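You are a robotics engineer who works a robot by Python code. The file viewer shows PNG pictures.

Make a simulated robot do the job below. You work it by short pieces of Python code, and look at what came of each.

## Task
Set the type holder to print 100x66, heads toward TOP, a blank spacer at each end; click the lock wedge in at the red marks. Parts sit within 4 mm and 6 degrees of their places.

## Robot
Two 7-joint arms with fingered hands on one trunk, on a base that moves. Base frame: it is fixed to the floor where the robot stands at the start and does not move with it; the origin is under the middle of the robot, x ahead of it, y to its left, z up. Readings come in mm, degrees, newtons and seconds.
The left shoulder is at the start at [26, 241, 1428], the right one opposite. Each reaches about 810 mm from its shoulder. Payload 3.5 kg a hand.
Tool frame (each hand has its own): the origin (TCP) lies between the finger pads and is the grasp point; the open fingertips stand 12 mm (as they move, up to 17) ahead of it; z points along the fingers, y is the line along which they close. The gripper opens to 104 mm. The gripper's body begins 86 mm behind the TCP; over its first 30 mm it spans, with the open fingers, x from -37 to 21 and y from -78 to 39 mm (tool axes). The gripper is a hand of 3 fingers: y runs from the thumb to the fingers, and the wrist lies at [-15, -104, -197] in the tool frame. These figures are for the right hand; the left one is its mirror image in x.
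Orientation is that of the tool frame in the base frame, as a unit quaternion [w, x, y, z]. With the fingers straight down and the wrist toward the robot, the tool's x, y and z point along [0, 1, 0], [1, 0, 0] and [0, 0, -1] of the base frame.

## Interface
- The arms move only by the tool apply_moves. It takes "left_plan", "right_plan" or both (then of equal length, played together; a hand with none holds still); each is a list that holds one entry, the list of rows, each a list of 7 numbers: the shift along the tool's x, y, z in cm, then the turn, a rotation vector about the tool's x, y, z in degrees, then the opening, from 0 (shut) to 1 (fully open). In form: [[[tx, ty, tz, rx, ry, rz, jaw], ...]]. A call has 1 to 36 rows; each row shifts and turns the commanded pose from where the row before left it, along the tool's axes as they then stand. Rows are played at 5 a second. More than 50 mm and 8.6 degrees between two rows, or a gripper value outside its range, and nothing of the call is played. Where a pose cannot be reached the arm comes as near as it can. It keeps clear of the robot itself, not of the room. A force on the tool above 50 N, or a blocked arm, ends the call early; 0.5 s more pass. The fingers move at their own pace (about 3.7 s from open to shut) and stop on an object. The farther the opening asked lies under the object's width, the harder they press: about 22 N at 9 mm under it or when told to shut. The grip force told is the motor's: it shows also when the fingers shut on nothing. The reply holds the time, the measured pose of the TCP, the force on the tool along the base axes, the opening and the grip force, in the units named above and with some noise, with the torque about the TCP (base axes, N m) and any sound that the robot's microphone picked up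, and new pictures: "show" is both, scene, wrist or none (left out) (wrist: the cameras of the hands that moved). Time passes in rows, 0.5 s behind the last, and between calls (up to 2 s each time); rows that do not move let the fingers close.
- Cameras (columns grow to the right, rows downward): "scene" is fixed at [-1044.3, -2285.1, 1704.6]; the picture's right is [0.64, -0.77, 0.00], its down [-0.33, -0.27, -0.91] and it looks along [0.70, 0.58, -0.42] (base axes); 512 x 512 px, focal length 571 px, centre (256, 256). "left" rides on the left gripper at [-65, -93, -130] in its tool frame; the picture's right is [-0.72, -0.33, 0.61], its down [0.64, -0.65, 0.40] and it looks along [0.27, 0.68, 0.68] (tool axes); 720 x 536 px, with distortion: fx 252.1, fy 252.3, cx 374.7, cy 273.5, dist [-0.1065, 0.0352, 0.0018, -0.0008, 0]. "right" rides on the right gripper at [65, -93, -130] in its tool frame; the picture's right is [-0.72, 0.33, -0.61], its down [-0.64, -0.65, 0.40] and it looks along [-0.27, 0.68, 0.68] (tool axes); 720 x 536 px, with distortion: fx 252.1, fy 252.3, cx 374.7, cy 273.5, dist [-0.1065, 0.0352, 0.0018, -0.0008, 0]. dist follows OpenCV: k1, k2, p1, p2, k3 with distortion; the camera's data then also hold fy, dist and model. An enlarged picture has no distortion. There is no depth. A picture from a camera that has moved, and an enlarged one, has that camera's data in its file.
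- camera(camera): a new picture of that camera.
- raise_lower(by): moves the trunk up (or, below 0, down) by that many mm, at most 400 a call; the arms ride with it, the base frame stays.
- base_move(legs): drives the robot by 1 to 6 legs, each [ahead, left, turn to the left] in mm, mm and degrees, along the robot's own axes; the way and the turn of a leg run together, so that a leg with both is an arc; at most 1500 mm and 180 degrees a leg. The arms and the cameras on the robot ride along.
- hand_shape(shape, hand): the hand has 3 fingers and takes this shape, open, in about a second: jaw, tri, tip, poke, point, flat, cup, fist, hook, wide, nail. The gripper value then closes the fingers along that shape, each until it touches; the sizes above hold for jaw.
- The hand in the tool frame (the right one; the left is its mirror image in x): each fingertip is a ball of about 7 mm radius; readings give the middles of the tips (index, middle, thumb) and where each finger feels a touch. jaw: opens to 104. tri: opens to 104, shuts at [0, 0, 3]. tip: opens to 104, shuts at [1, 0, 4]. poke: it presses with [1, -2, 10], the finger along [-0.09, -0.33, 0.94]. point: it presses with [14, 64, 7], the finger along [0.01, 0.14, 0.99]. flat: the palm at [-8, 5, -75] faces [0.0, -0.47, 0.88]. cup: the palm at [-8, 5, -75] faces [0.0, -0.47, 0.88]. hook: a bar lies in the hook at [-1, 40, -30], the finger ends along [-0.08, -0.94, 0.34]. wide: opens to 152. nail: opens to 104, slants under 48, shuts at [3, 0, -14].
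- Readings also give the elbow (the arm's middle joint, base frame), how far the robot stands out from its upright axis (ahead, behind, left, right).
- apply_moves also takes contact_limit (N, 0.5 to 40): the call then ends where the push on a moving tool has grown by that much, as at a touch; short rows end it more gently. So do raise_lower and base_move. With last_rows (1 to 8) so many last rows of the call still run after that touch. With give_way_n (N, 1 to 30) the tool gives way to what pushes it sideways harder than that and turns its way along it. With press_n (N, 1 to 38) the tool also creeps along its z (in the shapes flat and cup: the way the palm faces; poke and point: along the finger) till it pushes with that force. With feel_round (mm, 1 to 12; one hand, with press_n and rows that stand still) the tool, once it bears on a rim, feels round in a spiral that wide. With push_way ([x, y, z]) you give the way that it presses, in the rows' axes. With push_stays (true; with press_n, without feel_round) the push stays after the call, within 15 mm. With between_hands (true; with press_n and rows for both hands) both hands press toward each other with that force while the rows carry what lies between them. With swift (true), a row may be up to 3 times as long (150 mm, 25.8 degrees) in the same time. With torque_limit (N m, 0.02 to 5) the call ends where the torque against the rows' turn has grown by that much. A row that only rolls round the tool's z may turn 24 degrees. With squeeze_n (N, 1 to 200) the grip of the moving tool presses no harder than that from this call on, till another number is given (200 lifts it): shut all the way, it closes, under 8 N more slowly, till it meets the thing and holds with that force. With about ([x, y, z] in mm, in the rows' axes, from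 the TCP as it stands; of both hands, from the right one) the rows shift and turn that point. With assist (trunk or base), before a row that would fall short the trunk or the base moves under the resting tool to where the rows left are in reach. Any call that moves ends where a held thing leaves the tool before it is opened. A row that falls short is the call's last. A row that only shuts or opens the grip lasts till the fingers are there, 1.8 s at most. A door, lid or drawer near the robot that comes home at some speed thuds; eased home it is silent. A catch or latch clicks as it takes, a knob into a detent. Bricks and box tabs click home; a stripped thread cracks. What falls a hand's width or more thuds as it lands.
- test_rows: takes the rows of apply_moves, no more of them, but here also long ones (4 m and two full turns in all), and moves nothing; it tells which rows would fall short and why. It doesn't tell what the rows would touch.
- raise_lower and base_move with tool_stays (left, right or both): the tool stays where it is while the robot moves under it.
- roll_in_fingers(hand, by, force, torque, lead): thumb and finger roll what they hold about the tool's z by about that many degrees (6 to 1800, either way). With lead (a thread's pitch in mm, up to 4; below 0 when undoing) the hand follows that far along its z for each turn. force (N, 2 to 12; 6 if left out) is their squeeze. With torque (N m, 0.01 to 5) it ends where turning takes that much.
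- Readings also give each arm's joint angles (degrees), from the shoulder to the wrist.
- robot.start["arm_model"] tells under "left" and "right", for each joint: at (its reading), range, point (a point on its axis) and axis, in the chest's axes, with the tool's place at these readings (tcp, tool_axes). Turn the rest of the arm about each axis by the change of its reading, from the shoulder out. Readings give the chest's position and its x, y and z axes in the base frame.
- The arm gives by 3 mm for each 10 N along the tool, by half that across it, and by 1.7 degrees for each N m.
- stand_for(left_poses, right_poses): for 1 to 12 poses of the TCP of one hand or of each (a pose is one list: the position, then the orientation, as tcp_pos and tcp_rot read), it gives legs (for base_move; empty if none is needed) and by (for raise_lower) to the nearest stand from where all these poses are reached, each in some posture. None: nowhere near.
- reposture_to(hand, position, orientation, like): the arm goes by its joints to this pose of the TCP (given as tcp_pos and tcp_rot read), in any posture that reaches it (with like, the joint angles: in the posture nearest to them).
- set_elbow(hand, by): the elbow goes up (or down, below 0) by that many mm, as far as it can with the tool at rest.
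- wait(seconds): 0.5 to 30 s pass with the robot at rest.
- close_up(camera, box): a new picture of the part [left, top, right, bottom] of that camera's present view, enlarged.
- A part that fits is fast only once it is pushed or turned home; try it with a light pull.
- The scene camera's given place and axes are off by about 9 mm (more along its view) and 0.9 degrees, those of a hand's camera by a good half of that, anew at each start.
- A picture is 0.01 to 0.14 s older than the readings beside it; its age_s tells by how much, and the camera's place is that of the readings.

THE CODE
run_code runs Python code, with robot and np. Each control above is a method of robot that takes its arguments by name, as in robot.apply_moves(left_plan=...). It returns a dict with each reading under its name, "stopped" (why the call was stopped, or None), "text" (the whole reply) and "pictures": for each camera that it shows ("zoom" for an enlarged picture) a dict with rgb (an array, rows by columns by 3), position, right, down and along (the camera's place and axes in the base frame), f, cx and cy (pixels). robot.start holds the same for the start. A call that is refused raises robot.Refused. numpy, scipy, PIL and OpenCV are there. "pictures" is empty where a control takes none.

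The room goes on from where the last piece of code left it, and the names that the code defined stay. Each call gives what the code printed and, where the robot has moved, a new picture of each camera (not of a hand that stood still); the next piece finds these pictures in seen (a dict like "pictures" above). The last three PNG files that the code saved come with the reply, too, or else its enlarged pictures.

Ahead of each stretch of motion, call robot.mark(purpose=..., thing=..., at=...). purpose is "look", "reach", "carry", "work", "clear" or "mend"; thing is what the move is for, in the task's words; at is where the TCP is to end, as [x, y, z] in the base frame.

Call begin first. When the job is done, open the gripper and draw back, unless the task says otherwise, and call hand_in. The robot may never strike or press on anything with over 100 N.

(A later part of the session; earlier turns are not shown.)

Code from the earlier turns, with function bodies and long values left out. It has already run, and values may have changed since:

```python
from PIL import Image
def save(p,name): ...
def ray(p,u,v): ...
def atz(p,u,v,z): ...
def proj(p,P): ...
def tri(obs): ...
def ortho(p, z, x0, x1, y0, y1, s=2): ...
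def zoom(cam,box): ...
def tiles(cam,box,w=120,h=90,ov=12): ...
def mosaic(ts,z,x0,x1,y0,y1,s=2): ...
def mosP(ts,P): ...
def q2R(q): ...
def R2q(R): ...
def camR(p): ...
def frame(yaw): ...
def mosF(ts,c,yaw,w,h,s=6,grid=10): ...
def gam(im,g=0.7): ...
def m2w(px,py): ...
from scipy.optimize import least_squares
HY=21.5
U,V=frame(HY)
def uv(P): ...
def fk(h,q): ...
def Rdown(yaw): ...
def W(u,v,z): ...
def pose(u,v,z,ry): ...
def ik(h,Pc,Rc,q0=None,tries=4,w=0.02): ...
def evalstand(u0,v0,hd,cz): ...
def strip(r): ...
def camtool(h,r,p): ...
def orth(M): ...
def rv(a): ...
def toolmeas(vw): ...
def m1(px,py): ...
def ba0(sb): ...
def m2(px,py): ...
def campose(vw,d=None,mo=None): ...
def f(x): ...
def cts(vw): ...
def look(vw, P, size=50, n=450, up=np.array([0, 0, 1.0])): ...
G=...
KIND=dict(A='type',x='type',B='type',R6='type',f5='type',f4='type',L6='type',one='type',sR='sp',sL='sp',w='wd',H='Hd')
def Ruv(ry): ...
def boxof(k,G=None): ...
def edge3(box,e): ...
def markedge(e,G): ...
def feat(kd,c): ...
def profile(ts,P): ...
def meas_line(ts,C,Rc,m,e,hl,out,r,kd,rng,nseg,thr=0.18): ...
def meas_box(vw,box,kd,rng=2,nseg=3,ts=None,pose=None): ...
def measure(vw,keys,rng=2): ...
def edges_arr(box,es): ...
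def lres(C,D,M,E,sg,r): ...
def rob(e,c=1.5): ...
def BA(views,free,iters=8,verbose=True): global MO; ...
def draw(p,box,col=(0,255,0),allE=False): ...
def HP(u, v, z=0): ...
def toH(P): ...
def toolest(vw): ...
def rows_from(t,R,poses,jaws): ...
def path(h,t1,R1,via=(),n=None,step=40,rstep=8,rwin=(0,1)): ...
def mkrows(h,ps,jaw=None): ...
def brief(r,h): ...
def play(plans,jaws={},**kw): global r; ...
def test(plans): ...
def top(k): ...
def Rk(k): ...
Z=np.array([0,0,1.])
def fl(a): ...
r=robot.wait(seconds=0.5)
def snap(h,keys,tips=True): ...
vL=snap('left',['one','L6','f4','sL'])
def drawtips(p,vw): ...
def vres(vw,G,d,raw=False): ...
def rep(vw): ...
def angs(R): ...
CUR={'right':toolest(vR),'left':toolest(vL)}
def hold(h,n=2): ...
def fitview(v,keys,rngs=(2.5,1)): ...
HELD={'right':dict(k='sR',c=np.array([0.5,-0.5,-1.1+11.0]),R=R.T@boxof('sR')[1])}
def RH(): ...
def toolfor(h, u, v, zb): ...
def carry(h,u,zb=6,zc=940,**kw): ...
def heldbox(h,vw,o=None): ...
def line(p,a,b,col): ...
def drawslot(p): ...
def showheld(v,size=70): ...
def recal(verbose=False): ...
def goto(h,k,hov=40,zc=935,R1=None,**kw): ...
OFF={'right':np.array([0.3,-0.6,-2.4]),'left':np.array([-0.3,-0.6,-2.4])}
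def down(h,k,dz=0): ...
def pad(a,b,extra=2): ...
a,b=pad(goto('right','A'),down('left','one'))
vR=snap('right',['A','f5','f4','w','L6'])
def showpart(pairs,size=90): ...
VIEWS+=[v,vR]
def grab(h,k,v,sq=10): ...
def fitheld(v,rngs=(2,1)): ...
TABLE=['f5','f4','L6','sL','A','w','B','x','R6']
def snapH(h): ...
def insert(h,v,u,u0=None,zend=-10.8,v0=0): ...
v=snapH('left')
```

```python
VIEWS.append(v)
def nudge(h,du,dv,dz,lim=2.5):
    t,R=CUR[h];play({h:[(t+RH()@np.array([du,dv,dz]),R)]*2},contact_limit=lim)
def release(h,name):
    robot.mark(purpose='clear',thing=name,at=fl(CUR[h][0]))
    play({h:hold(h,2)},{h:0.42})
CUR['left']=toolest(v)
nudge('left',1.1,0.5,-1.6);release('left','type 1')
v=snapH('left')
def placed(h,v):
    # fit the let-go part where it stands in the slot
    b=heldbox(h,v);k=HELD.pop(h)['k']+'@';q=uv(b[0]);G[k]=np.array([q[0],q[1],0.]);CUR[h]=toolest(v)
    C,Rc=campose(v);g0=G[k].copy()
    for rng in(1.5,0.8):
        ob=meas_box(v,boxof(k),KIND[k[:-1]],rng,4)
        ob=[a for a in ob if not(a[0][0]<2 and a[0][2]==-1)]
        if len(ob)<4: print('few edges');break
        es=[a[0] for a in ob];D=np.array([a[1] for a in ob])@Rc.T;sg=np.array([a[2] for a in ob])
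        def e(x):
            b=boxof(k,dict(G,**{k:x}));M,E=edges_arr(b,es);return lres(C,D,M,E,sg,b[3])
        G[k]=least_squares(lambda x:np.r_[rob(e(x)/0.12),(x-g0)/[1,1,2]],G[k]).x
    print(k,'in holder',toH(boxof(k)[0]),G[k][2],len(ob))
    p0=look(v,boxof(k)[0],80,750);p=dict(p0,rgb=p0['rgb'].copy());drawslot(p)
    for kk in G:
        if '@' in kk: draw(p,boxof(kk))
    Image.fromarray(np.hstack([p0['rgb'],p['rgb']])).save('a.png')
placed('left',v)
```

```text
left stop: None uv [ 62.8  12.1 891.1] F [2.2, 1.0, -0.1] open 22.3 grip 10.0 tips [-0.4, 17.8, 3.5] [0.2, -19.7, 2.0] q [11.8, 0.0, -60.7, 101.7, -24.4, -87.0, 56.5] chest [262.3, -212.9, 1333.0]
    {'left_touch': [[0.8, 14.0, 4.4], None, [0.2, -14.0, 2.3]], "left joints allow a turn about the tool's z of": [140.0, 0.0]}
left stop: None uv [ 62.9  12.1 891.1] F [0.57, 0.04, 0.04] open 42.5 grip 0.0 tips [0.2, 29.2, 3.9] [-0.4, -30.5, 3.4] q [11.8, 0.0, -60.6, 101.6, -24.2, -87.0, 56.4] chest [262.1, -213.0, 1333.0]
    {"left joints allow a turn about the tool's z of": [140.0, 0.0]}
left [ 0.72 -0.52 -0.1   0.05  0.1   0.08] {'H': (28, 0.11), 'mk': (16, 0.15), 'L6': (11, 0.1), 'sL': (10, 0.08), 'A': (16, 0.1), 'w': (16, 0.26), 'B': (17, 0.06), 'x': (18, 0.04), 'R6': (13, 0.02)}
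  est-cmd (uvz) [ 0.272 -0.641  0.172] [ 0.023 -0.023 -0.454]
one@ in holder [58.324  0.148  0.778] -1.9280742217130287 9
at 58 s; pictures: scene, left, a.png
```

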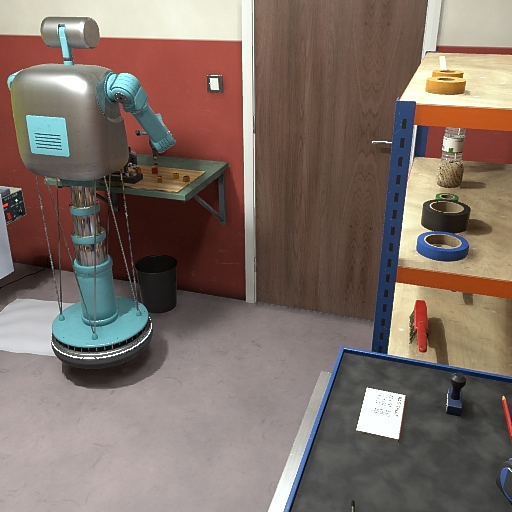

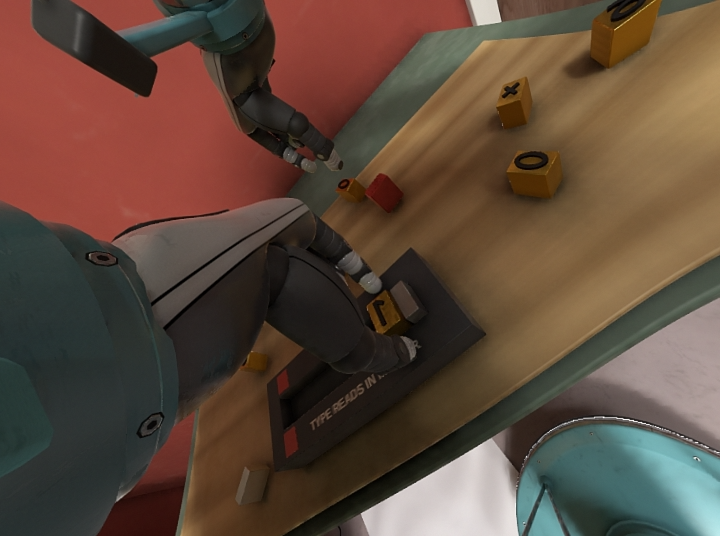

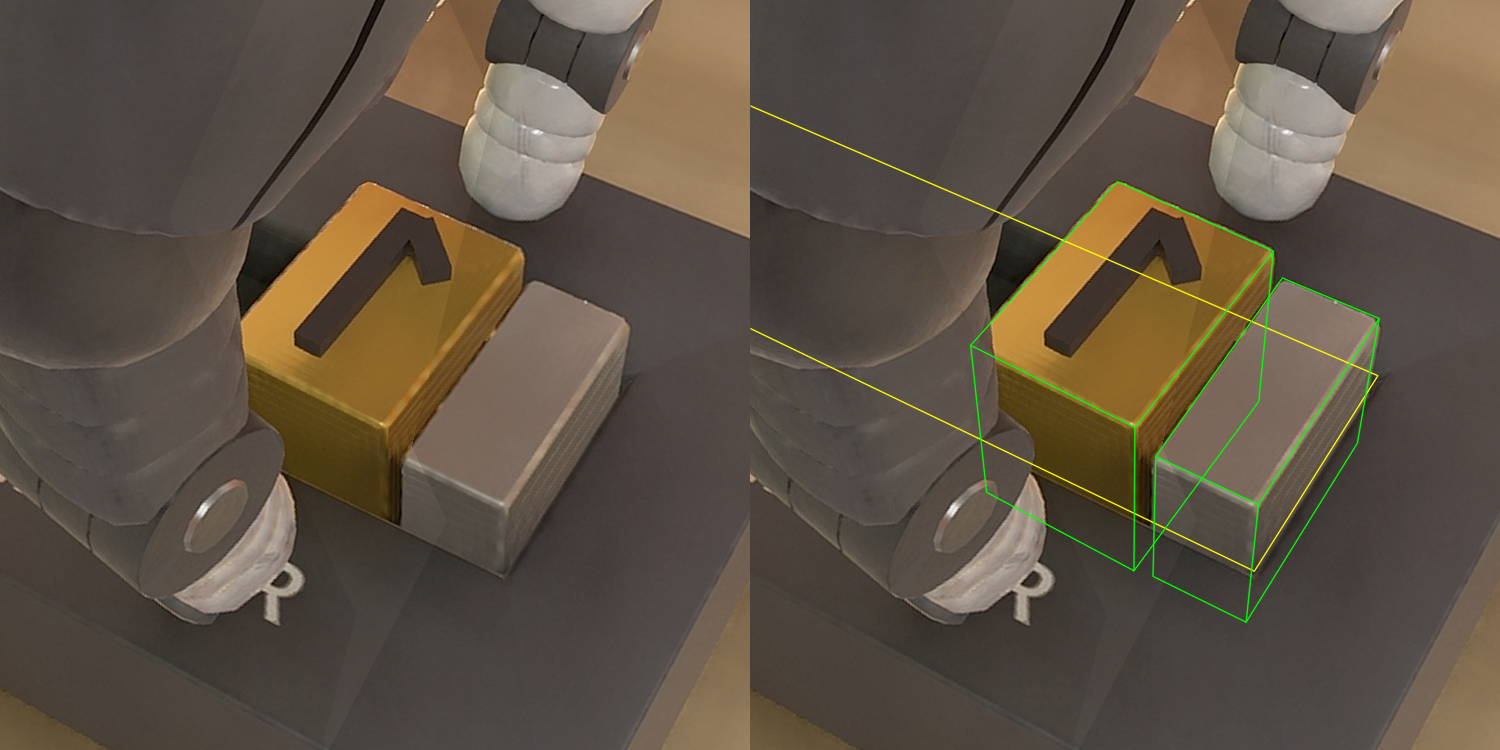

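```python
t0=CUR['left'][0];park=W(-215,90,945)
a=path('left',park,Rdown(HY+5),via=[t0+15*Z,t0+50*Z,t0+52*Z-50*U],step=36,rwin=(0.2,1))
CUR['right']=toolest(vR)
OFF={'right':np.array([0.2,-0.8,-2.4]),'left':np.array([-0.3,-1.2,-2.2])}
b=down('right','A');b=hold('right',len(a)-len(b))+b
a,b=pad(a,b)
robot.mark(purpose='reach',thing='type 0 (right hand; the left hand makes room)',at=fl(b[-1][0]))
play({'left':a,'right':b})
v=snap('right',['A','f5','f4','w']);fitview(v,['A','f5','f4','w']);showpart([(v,'A')])
```

```text
left stop: None uv [-215.9   89.2  943.5] F [0.02, 0.22, -0.01] open 42.5 grip 0.1 tips [0.1, 29.3, 3.9] [-0.4, -30.5, 3.4] q [7.6, 35.8, -26.3, 122.8, 9.9, -79.4, 44.0] chest [263.1, -213.6, 1334.0]
    {"left joints allow a turn about the tool's z of": [230.0, -70.0], "right joints allow a turn about the tool's z of": [70.0, -60.0]}
right stop: None uv [ 88.7 216.2 873.1] F [-0.09, -0.06, -0.28] open 44.0 grip 0.0 tips [0.3, 28.6, 3.8] [0.3, -29.8, 3.0] q [34.6, 10.5, -42.0, 72.7, 22.0, -55.0, 9.3] chest [263.1, -213.6, 1334.0]
    {"left joints allow a turn about the tool's z of": [230.0, -70.0], "right joints allow a turn about the tool's z of": [70.0, -60.0]}
right [ 0.15 -0.21  0.09  0.01 -0.06 -0.15] {'A': (17, 0.03), 'f5': (18, 0.15), 'f4': (14, 0.06), 'w': (18, 0.07)}
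  est-cmd (uvz) [ 0.128 -0.4   -0.457] [ 0.224 -0.353 -0.075]
A top in tool [ 0.109 -0.384 -2.858] [ 0.037  0.417 -0.075]
at 61 s; pictures: scene, right, left, a.png
```

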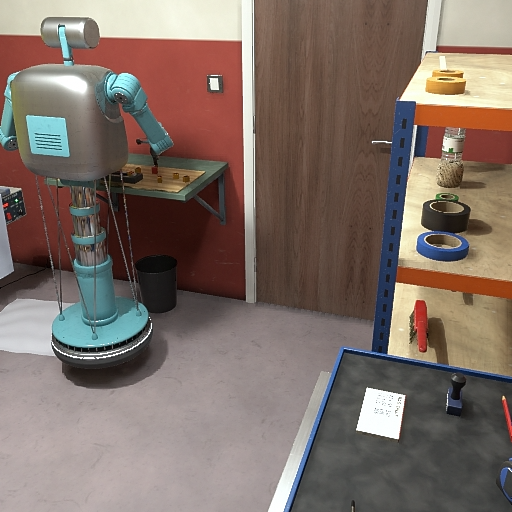

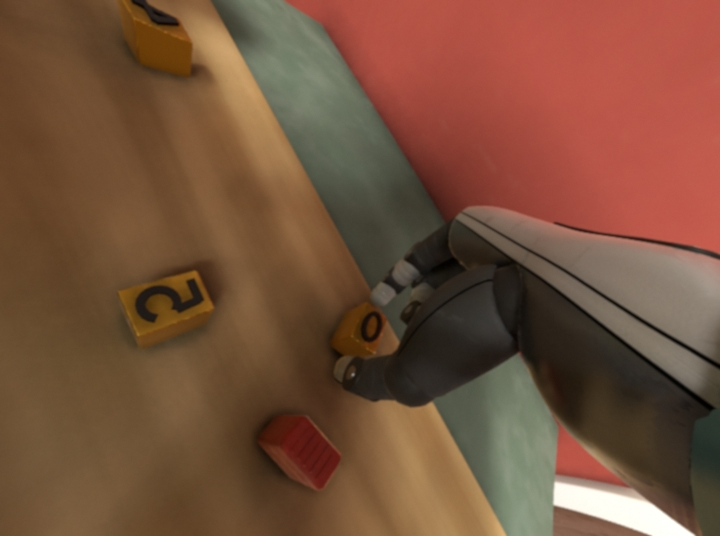

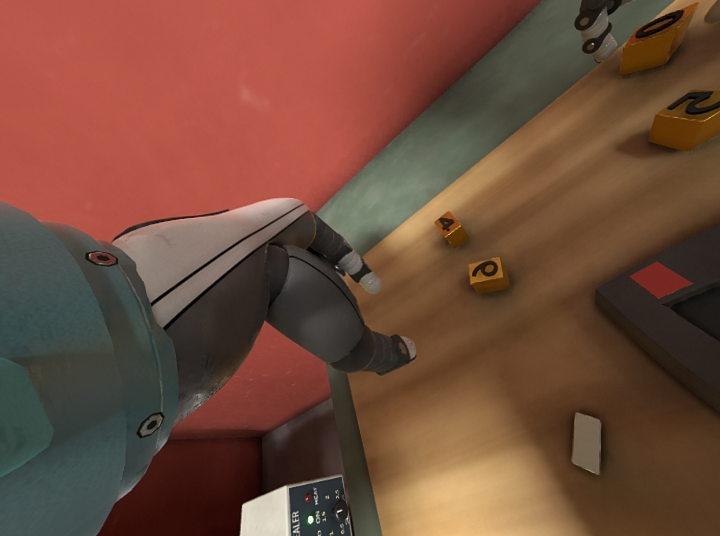

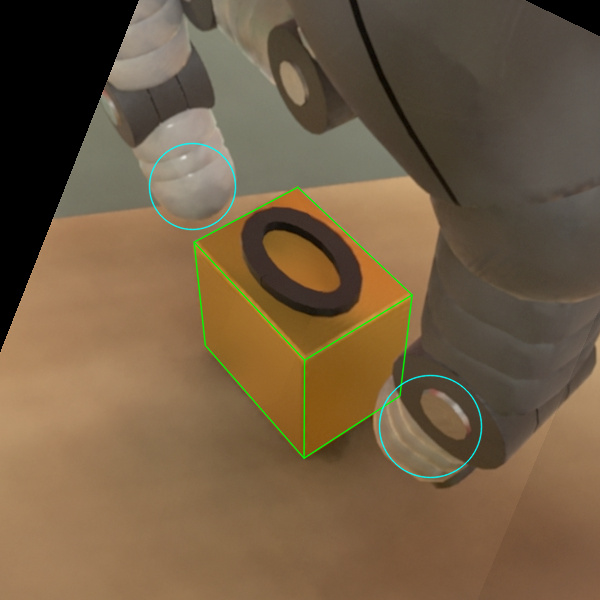

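```python
VIEWS.append(v)
if grab('right','A',v):
    TABLE.remove('A')
    ps=carry('right',34,zb=10,zc=940);test({'right':ps})
    robot.mark(purpose='carry',thing='type 0',at=fl(toolfor('right',38.7,0,-11.5)[0]))
    play({'right':ps+[ps[-1]]*2})
    v=snapH('right');fitheld(v);showheld(v)
```

```text
right stop: None uv [ 88.8 216.2 873. ] F [0.23, 0.35, 0.07] open 22.1 grip 10.2 tips [0.8, 18.2, 3.8] [0.2, -19.7, 2.9] q [34.6, 10.5, -42.0, 72.7, 22.0, -55.0, 9.3] chest [263.1, -213.7, 1334.0]
    {'right_touch': [[0.1, 13.6, 4.3], None, [-0.5, -14.9, 3.7]], "right joints allow a turn about the tool's z of": [70.0, -60.0]}
grabbed True [ 0.202 -0.392  9.919]
every row is in reach
right fingertips at the last pose, as now bent (base frame): [[580.0, -107.0, 909.0], [563.0, -122.0, 967.0], [545.0, -121.0, 910.0]]
right stop: None uv [ 39.1  13.4 913.8] F [0.04, -0.09, -1.24] open 21.8 grip 9.6 tips [0.0, 16.7, 4.4] [0.2, -19.7, 2.9] q [10.7, 9.3, -56.9, 115.1, -19.0, -91.3, 54.7] chest [263.1, -213.8, 1333.8]
    {'right_touch': [[0.5, 13.2, 4.0], None, [-0.3, -14.7, 2.7]], "right joints allow a turn about the tool's z of": [20.0, -260.0]}
right [-0.69 -0.29 -0.26  0.    0.06 -0.02] {'H': (27, 0.08), 'mk': (16, 0.11), 'f5': (16, 0.12), 'f4': (17, 0.04), 'L6': (17, 0.04), 'B': (15, 0.13), 'x': (15, 0.07), 'R6': (15, 0.11)}
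  est-cmd (uvz) [ 0.339 -0.979  1.952] [-0.447  0.358  0.09 ]
held change [ 0.02 -1.   -0.   -0.23 -0.41  0.4 ] 18 0.04
held centre in holder [34.3   -2.037 24.741] bottom [34.313 -2.085 11.964] tilt [-0.216 -0.055 -0.305]
at 66 s; pictures: scene, right, a.png
```

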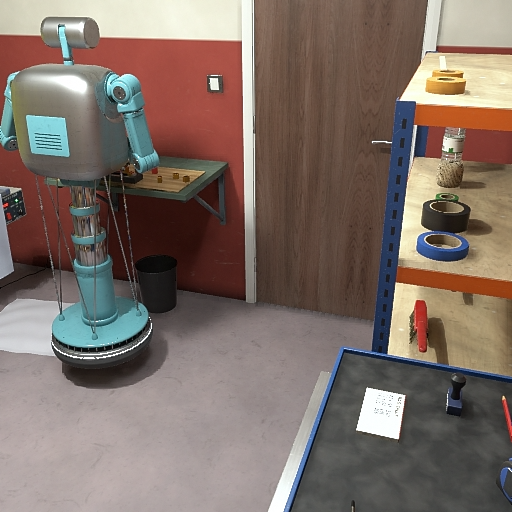

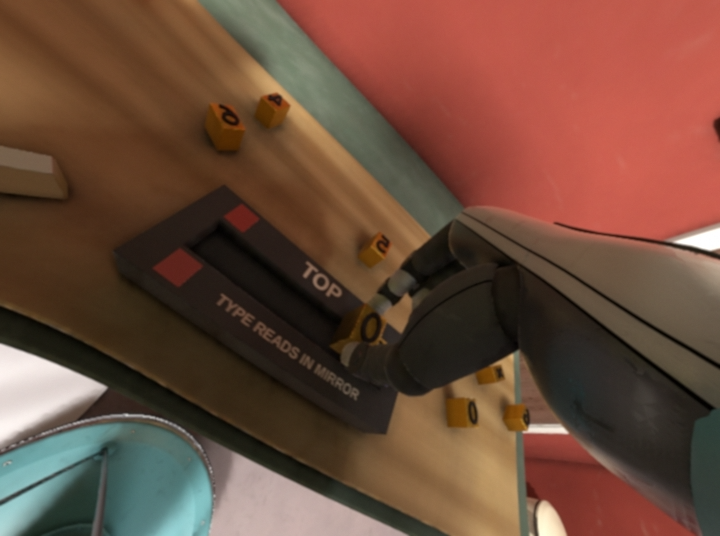

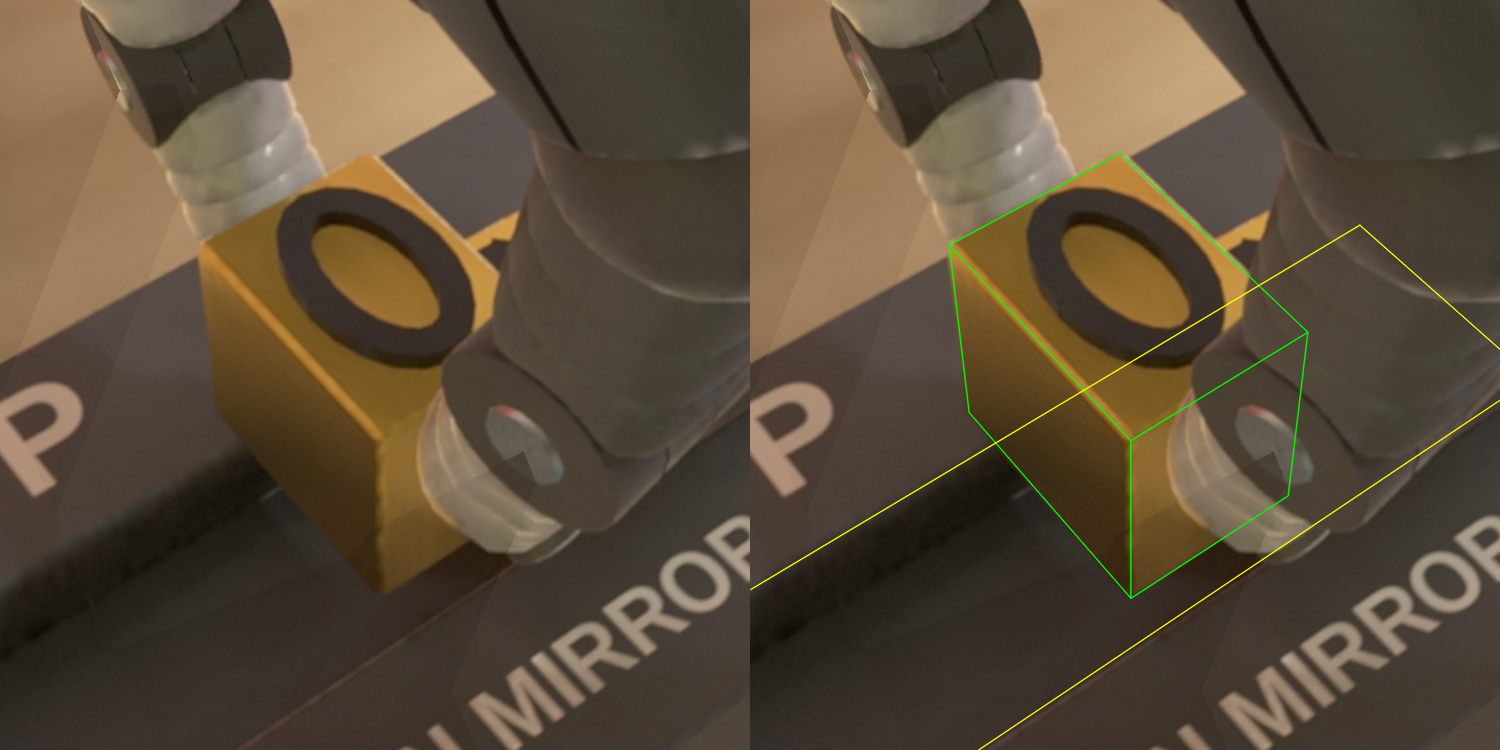

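```python
VIEWS.append(v)
insert('right',v,39.3,u0=35.8,zend=-11.6,v0=0.3)
v=snapH('right');fitheld(v);showheld(v)
```

```text
right stop: stopped in row 6 (right hand): the force on the tool changed by as much as was asked; the commanded pose now lies on the row's line, as far along as the tool got uv [ 40.4  15.  898.6] F [-0.2, 0.2, -1.6] open 21.9 grip 10.4 tips [0.0, 16.7, 4.4] [0.4, -20.6, 3.2] q [10.1, 10.0, -56.8, 112.9, -19.2, -88.0, 55.5] chest [262.9, -213.9, 1333.8]
    {'right_touch': [[0.4, 13.2, 3.3], None, [0.0, -15.0, 3.6]], "right joints allow a turn about the tool's z of": [20.0, -260.0], 'stopped in row 6 (right hand)': "the force on the tool changed by as much as was asked; the commanded pose now lies on the row's line, as far along as the tool got"}
right [ 0.21  0.   -0.02  0.02  0.06 -0.01] {'H': (26, 0.1), 'mk': (16, 0.09), 'f5': (16, 0.12), 'f4': (17, 0.05), 'L6': (17, 0.04), 'B': (15, 0.08), 'x': (18, 0.13), 'R6': (15, 0.12)}
  est-cmd (uvz) [ 0.123 -0.54   0.186] [-0.061  0.033  0.033]
held change [-0.02 -0.44 -0.01  0.05  0.47 -0.34] 15 0.02
held centre in holder [36.076 -0.168 10.337] bottom [35.977 -0.171 -2.441] tilt [-0.013  0.443  0.336]
at 67 s; pictures: scene, right, a.png
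```

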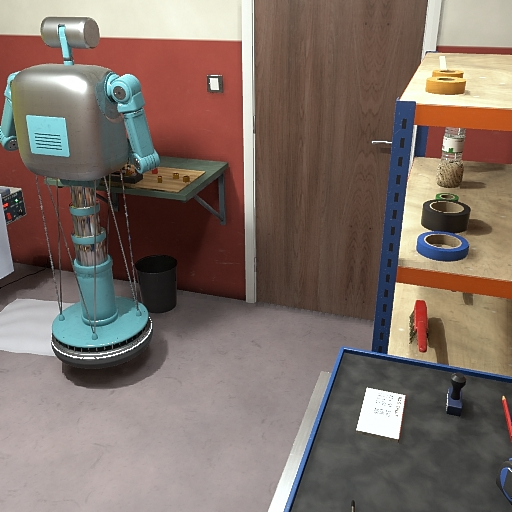

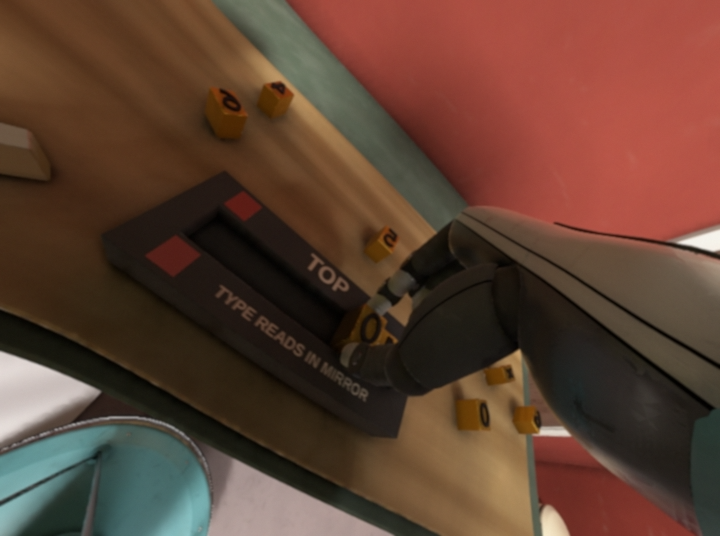

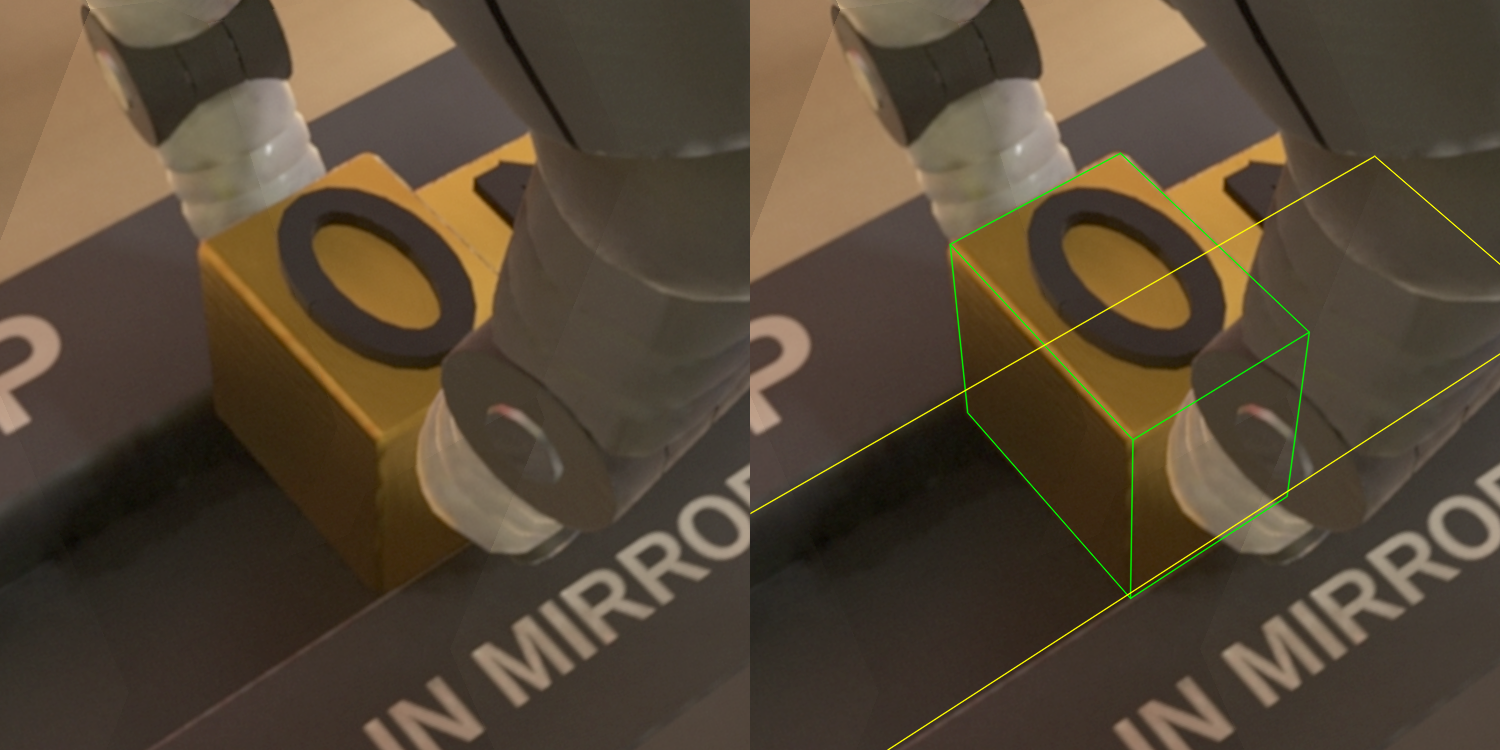

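```python
CUR['right']=toolest(v)
ps=[toolfor('right',a,-0.1,z) for a,z in((36.5,-5),(37.8,-8),(39.0,-10.6),(39.3,-11.6))]
play({'right':ps+[ps[-1]]*2},contact_limit=5)
v=snapH('right');showheld(v)
```

```text
right stop: None uv [ 42.7  14.3 890.3] F [-1.45, -0.13, -0.62] open 21.9 grip 9.9 tips [0.0, 16.7, 4.4] [0.4, -20.6, 3.2] q [9.7, 10.1, -56.9, 111.3, -20.0, -86.8, 56.3] chest [262.8, -213.8, 1333.8]
    {'right_touch': [[-0.2, 12.0, 3.3], None, [-0.2, -15.9, 3.1]], "right joints allow a turn about the tool's z of": [30.0, -260.0]}
right [-0.13  0.13 -0.74  0.03  0.06 -0.09] {'H': (26, 0.12), 'mk': (16, 0.1), 'f5': (16, 0.13), 'f4': (17, 0.05), 'L6': (17, 0.04), 'B': (15, 0.07), 'x': (18, 0.09), 'R6': (15, 0.09)}
  est-cmd (uvz) [-1.372  0.248  0.312] [ 0.082  0.011 -0.161]
held centre in holder [37.921  0.162  1.488] bottom [ 37.918   0.181 -11.29 ] tilt [ 0.082  0.011 -0.161]
at 69 s; pictures: scene, right, a.png
```

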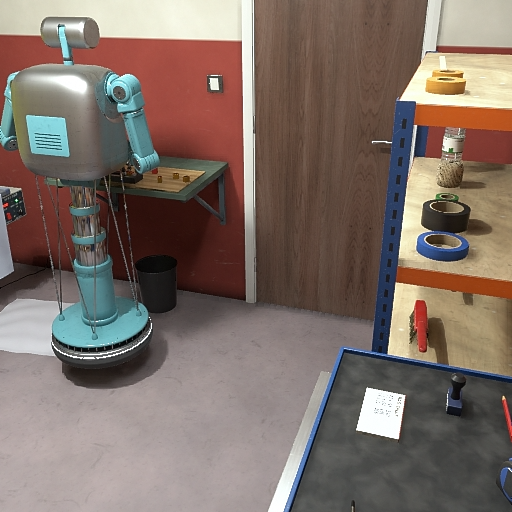

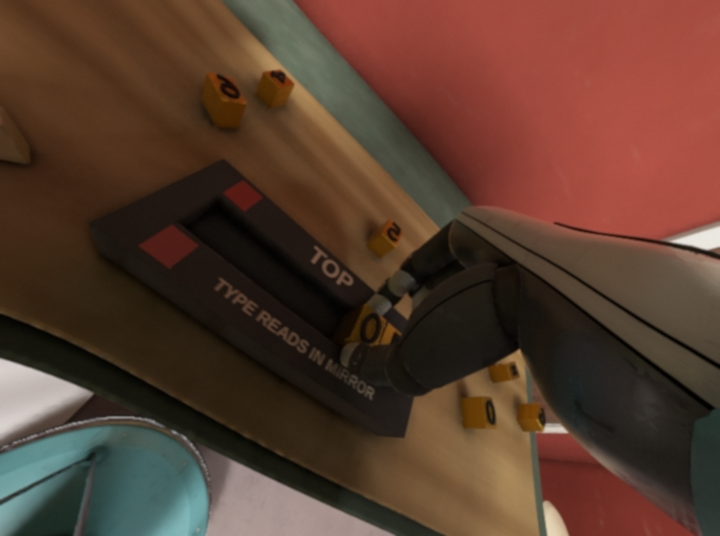

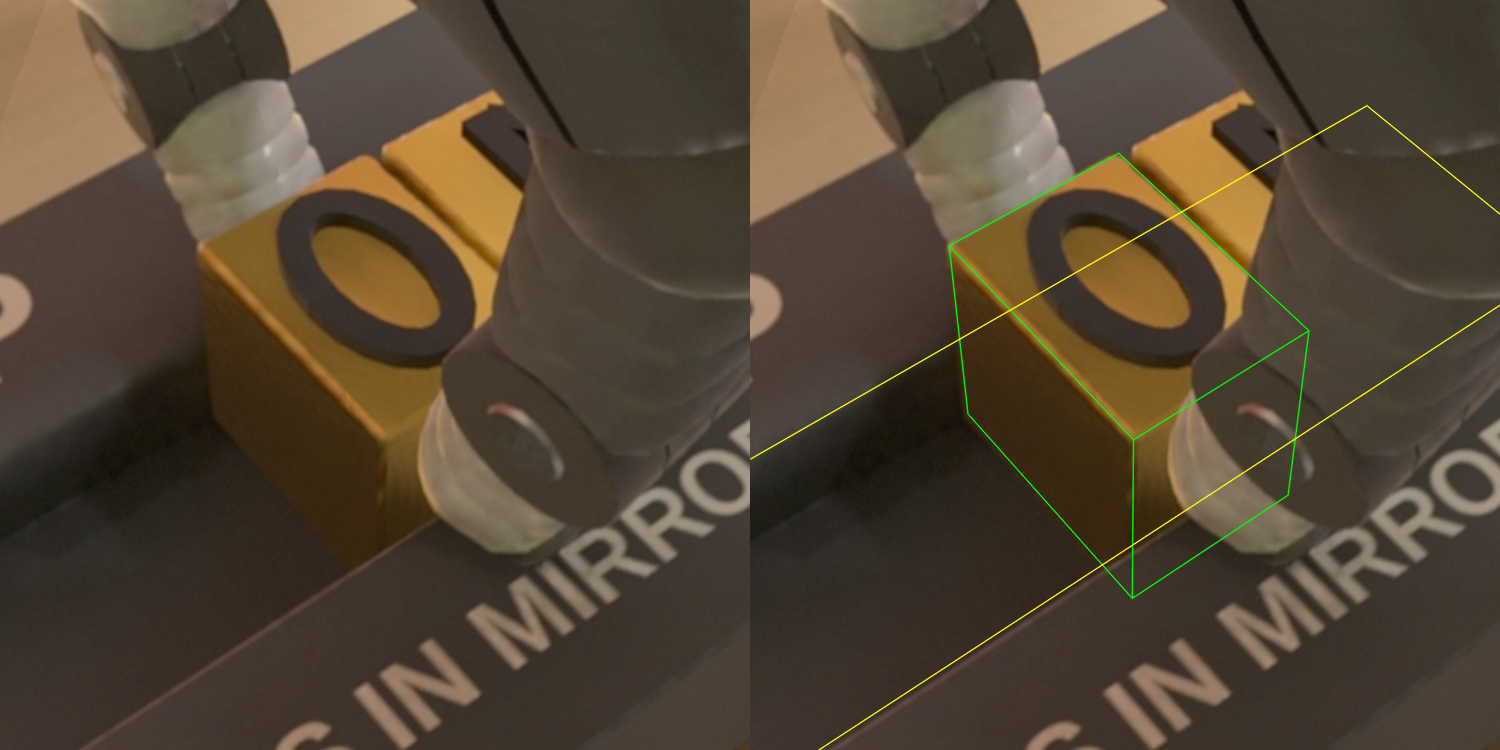

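```python
release('right','type 0')
v=snapH('right');placed('right',v);Image.open('a.png').save('b.png')
def approach(h,k,name,keys,dz=0,zc=935,R1=None):
    global v
    robot.mark(purpose='reach',thing=name,at=fl(top(k)-2.4*Z))
    ps=goto(h,k,30,zc);play({h:ps+[ps[-1]]})
    v=snap(h,keys);fitview(v,keys+(['mk'] if 'H' in keys else []),(3,1));VIEWS.append(v)
    t,R=toolest(v);err=R.T@(top(k)-t)-[0,0,30]
    if r['stopped'] or k not in v['ob'] or np.linalg.norm(err)>4:
        print('check',err);showpart([(v,k)]);return False
    CUR[h]=(t,R);ps=down(h,k,dz);play({h:ps+[ps[-1]]})
    v=snap(h,keys);fitview(v,keys+(['mk'] if 'H' in keys else []));VIEWS.append(v);showpart([(v,k)]);return True
OFF['right']=np.array([0.2,-1.1,-2.4])
approach('right','B','type 0',['B','H','w','f5'])
```

```text
right stop: None uv [ 43.1  14.7 890.4] F [-0.63, 0.0, 0.1] open 42.1 grip 0.1 tips [-0.4, 28.8, 3.1] [0.4, -29.6, 3.0] q [9.7, 10.1, -56.9, 111.3, -20.1, -86.8, 56.3] chest [263.0, -213.8, 1333.8]
    {"right joints allow a turn about the tool's z of": [30.0, -260.0]}
right [-0.16  0.17 -0.86  0.    0.11 -0.05] {'H': (26, 0.11), 'mk': (16, 0.09), 'f5': (16, 0.14), 'f4': (17, 0.08), 'L6': (17, 0.03), 'B': (15, 0.08), 'x': (15, 0.1), 'R6': (15, 0.12)}
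  est-cmd (uvz) [-1.04   0.677  0.346] [ 0.137 -0.023 -0.177]
A@ in holder [38.742  0.788  0.778] 4.3515059811939505 11
right stop: None uv [205.8  33.7 905.9] F [0.7, 0.4, 0.0] open 42.1 grip 0.1 tips [-0.4, 28.8, 3.1] [0.4, -29.6, 3.0] q [6.4, 45.0, -40.1, 124.3, 15.6, -61.8, 34.2] chest [262.9, -213.8, 1334.1]
    {"right joints allow a turn about the tool's z of": [90.0, -230.0]}
right [ 0.44  0.3  -0.9   0.01  0.01 -0.04] {'B': (17, 0.11), 'H': (20, 0.08), 'w': (18, 0.25), 'f5': (15, 0.1), 'mk': (10, 0.09)}
  est-cmd (uvz) [ 0.707  0.772 -0.854] [ 0.075 -0.084  0.246]
right stop: None uv [202.7  35.6 873.7] F [0.2, 0.0, 0.1] open 42.1 grip 0.1 tips [-0.4, 28.8, 3.1] [0.4, -29.6, 3.0] q [5.0, 42.7, -41.4, 118.6, 12.8, -56.9, 33.6] chest [263.0, -213.8, 1334.1]
    {"right joints allow a turn about the tool's z of": [90.0, -230.0]}
right [-0.05 -0.09 -0.03  0.09  0.23  0.02] {'B': (16, 0.07), 'H': (19, 0.05), 'w': (18, 0.28), 'f5': (15, 0.04)}
  est-cmd (uvz) [-1.597 -0.     0.001] [-0.11   0.107  0.309]
B top in tool [-1.279 -1.675 -2.4  ] [-0.065 -0.139  0.309]
at 74 s; pictures: scene, right, b.png, a.png
```

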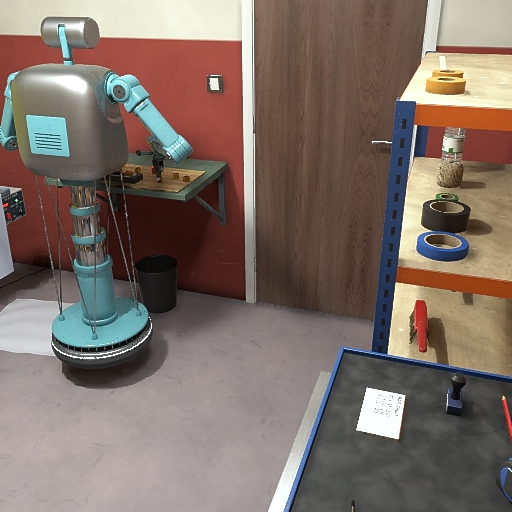

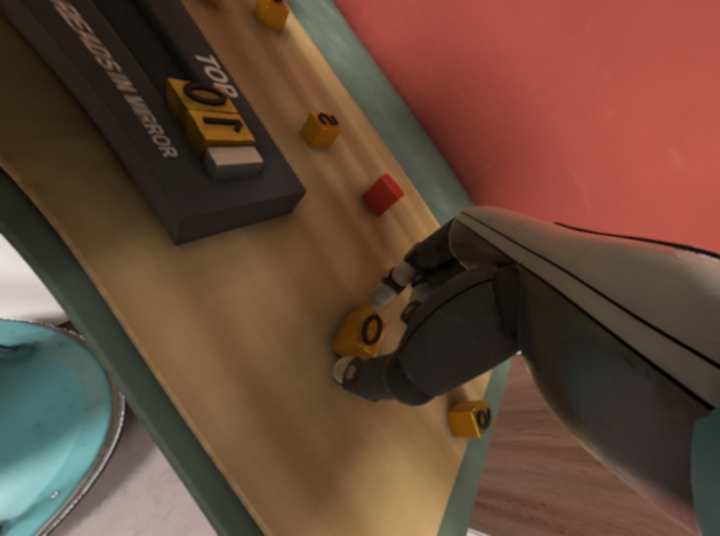

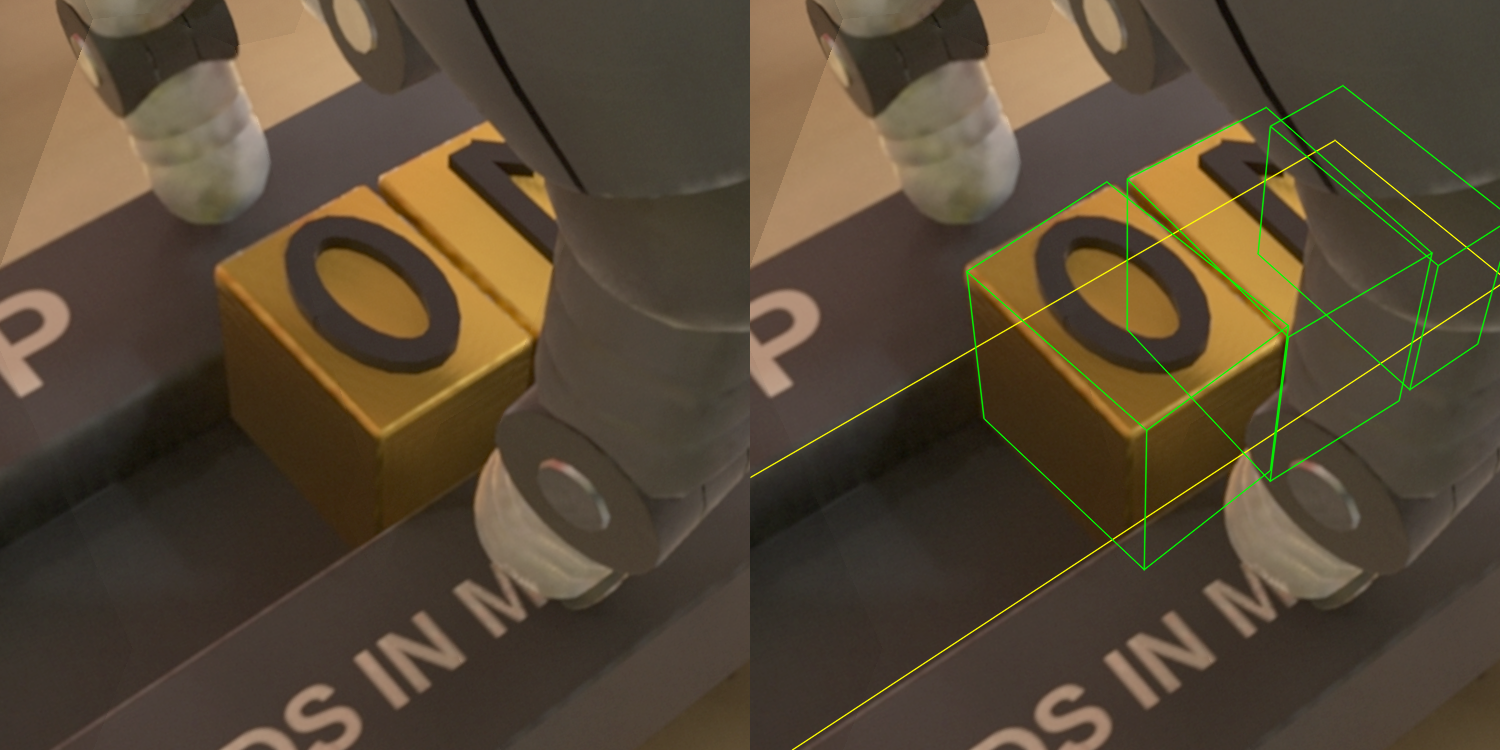

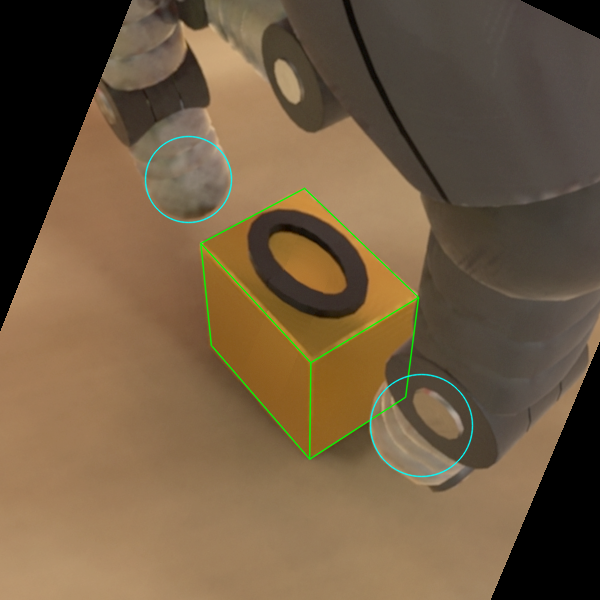

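```python
G['A@']=np.array([G['H'][0]+38.2,G['H'][1]+0.3,0.])
def grab(h,k,v,sq=10,dz=0):
    t,R=toolest(v);CUR[h]=(t,R);b=boxof(k)
    err=R.T@(top(k)-t)-OFF[h]-[0,0,dz]
    sh=R@err if np.abs(err).max()>0.9 else np.zeros(3)
    HELD[h]=dict(k=k,c=R.T@(b[0]-t-sh),R=R.T@b[1])
    play({h:[(t+sh,R)]*3},{h:0.0},squeeze_n=sq)
    ok=20<r[h+'_opening']<29 and r[h+'_gripper_force']>5
    keys=[a for a in v['keys'] if a!=k]
    v2=snap(h,keys);fitview(v2,keys)
    if sh.any():
        v1=dict(v,d=v['d'].copy());measure(v1,keys,1);BA([v1],[],5,False)
        mv=toolest(v2)[0]-toolest(v1)[0];print('asked',sh,'moved',mv)
        HELD[h]['c']=R.T@(b[0]-t-(mv+sh)/2)
    HELD[h]['c'][1]=OFF[h][1]
    print('grabbed',ok,HELD[h]['c']);return ok
def take(h,k,name,u,uh,zb=10,dz=0,sq=10,zc=940):
    global v
    if not grab(h,k,v,sq,dz): return
    TABLE.remove(k)
    ps=carry(h,uh,zb=zb,zc=zc);tx=robot.test_rows(**{h+'_plan':[mkrows(h,ps)]})['text']
    if not tx.startswith('every row is in reach'): print(tx);return
    robot.mark(purpose='carry',thing=name,at=fl(toolfor(h,u,0,-11.5)[0]))
    play({h:ps+[ps[-1]]*2})
    v=snapH(h);fitheld(v);showheld(v);VIEWS.append(v)
take('right','B','type 0',18.4,14)
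```

```text
right stop: None uv [205.3  34.5 875. ] F [0.26, 0.22, 0.15] open 22.3 grip 9.6 tips [0.4, 18.8, 4.2] [-0.4, -20.3, 3.0] q [4.9, 43.1, -41.2, 118.6, 13.0, -56.6, 33.6] chest [262.9, -213.9, 1334.1]
    {'right_touch': [[0.1, 14.4, 3.1], None, [-0.1, -13.5, 3.1]], "right joints allow a turn about the tool's z of": [90.0, -230.0]}
right [ 0.14  0.07 -0.86  0.08  0.21 -0.  ] {'H': (19, 0.04), 'w': (18, 0.16), 'f5': (15, 0.06)}
  est-cmd (uvz) [ 0.619 -0.048 -0.065] [ 0.03  -0.034 -0.037]
asked [ 0.576 -1.478 -0.003] moved [ 0.576 -2.292  0.081]
grabbed True [ 0.469 -1.1   10.42 ]
right stop: None uv [ 19.6  12.8 910.6] F [0.26, 0.59, -1.27] open 23.2 grip 10.1 tips [0.7, 17.4, 4.0] [-0.6, -19.2, 3.2] q [11.6, 6.6, -58.7, 112.1, -20.7, -91.0, 56.0] chest [263.1, -213.8, 1333.4]
    {'right_touch': [[-0.3, 14.3, 3.6], None, [0.0, -13.9, 2.9]], "right joints allow a turn about the tool's z of": [20.0, -260.0]}
right [ 0.5  -0.32  0.04 -0.01  0.1  -0.09] {'H': (26, 0.08), 'mk': (16, 0.15), 'f5': (15, 0.24), 'f4': (17, 0.07), 'L6': (17, 0.05), 'sL': (4, 0.07), 'x': (15, 0.1), 'R6': (15, 0.1)}
  est-cmd (uvz) [ 1.017 -0.766 -0.447] [ 0.275 -0.122 -0.245]
held change [ 0.12  0.43 -0.32  1.12  0.63 -0.56] 18 0.06
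held centre in holder [14.846 -0.403 22.645] bottom [14.734 -0.593  9.869] tilt [-0.851  0.506  0.316]
at 78 s; pictures: scene, right, a.png
```

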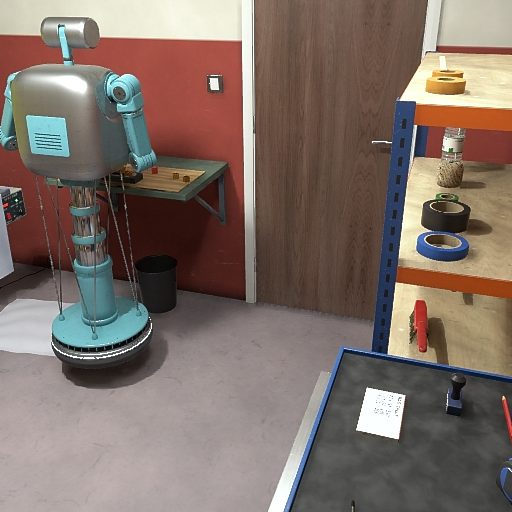

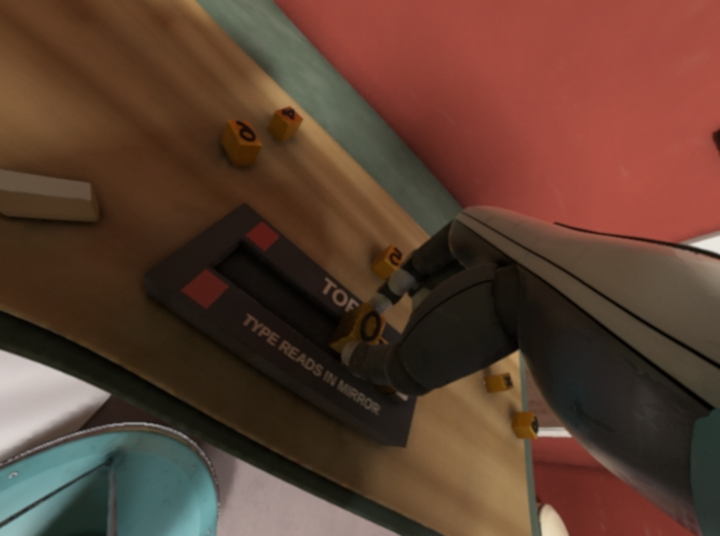

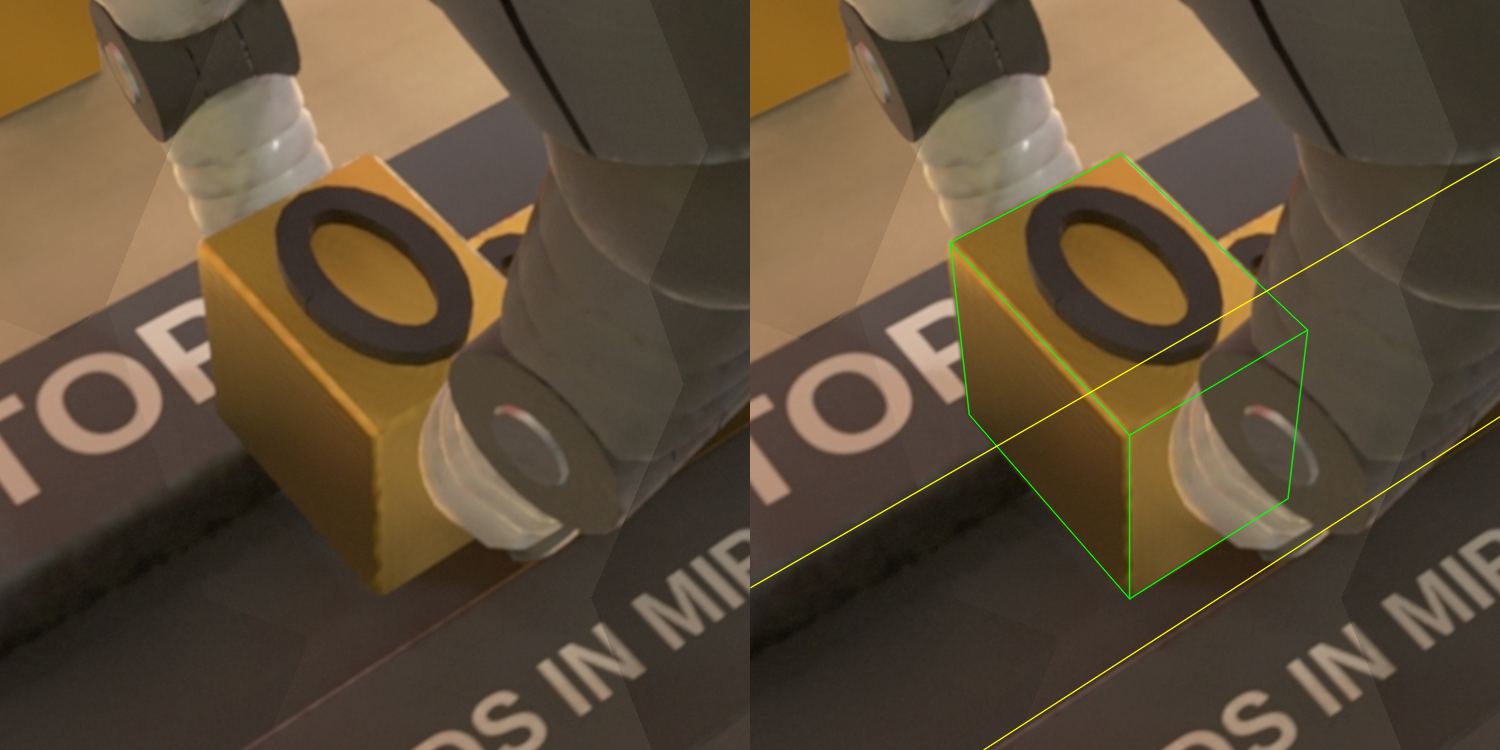

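```python
def insert(h,v,u,u0=None,zend=-11.6,v0=0,lim=4.5):
    CUR[h]=toolest(v);b=heldbox(h,v);z0=toH(b[0])[2]-b[2][2];u0=u-3.5 if u0 is None else u0
    zs=list(np.linspace(z0,2,max(2,int(np.ceil((z0-2)/4.5))+1))[1:])
    ps=[toolfor(h,a,v0,z) for a,z in[(u0,z) for z in zs]+[(u0,-0.5),(u0,-3),(u0+.5,-6),((u0+u)/2+.3,-8.5),(u-.2,zend+.7),(u,zend)]]
    play({h:ps+[ps[-1]]*2},contact_limit=lim)
HELD['right']['R']=rv([-0.5,0,0])@HELD['right']['R']
insert('right',v,19.5,u0=15.3)
v=snapH('right');showheld(v)
```

```text
right stop: stopped in row 7 (right hand): the force on the tool changed by as much as was asked; the commanded pose now lies on the row's line, as far along as the tool got uv [ 19.3  14.2 898.6] F [-0.7, 0.8, -1.5] open 24.2 grip 9.4 tips [0.0, 17.1, 3.4] [0.4, -21.2, 2.5] q [11.1, 6.5, -58.9, 109.5, -21.7, -89.1, 57.1] chest [263.0, -213.8, 1333.4]
    {'right_touch': [[0.4, 13.1, 4.5], None, [0.1, -15.4, 2.8]], "right joints allow a turn about the tool's z of": [20.0, -260.0], 'stopped in row 7 (right hand)': "the force on the tool changed by as much as was asked; the commanded pose now lies on the row's line, as far along as the tool got"}
right [ 0.49 -0.29  0.24  0.1   0.09 -0.06] {'H': (27, 0.06), 'mk': (16, 0.12), 'f5': (12, 0.2), 'f4': (17, 0.07), 'L6': (17, 0.07), 'sL': (4, 0.35), 'x': (15, 0.04), 'R6': (15, 0.14)}
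  est-cmd (uvz) [0.562 0.27  0.006] [-0.027  0.111 -0.111]
held centre in holder [15.057  0.925  9.945] bottom [15.049  0.88  -2.832] tilt [-0.201  0.034 -0.147]
at 80 s; pictures: scene, right, a.png
```

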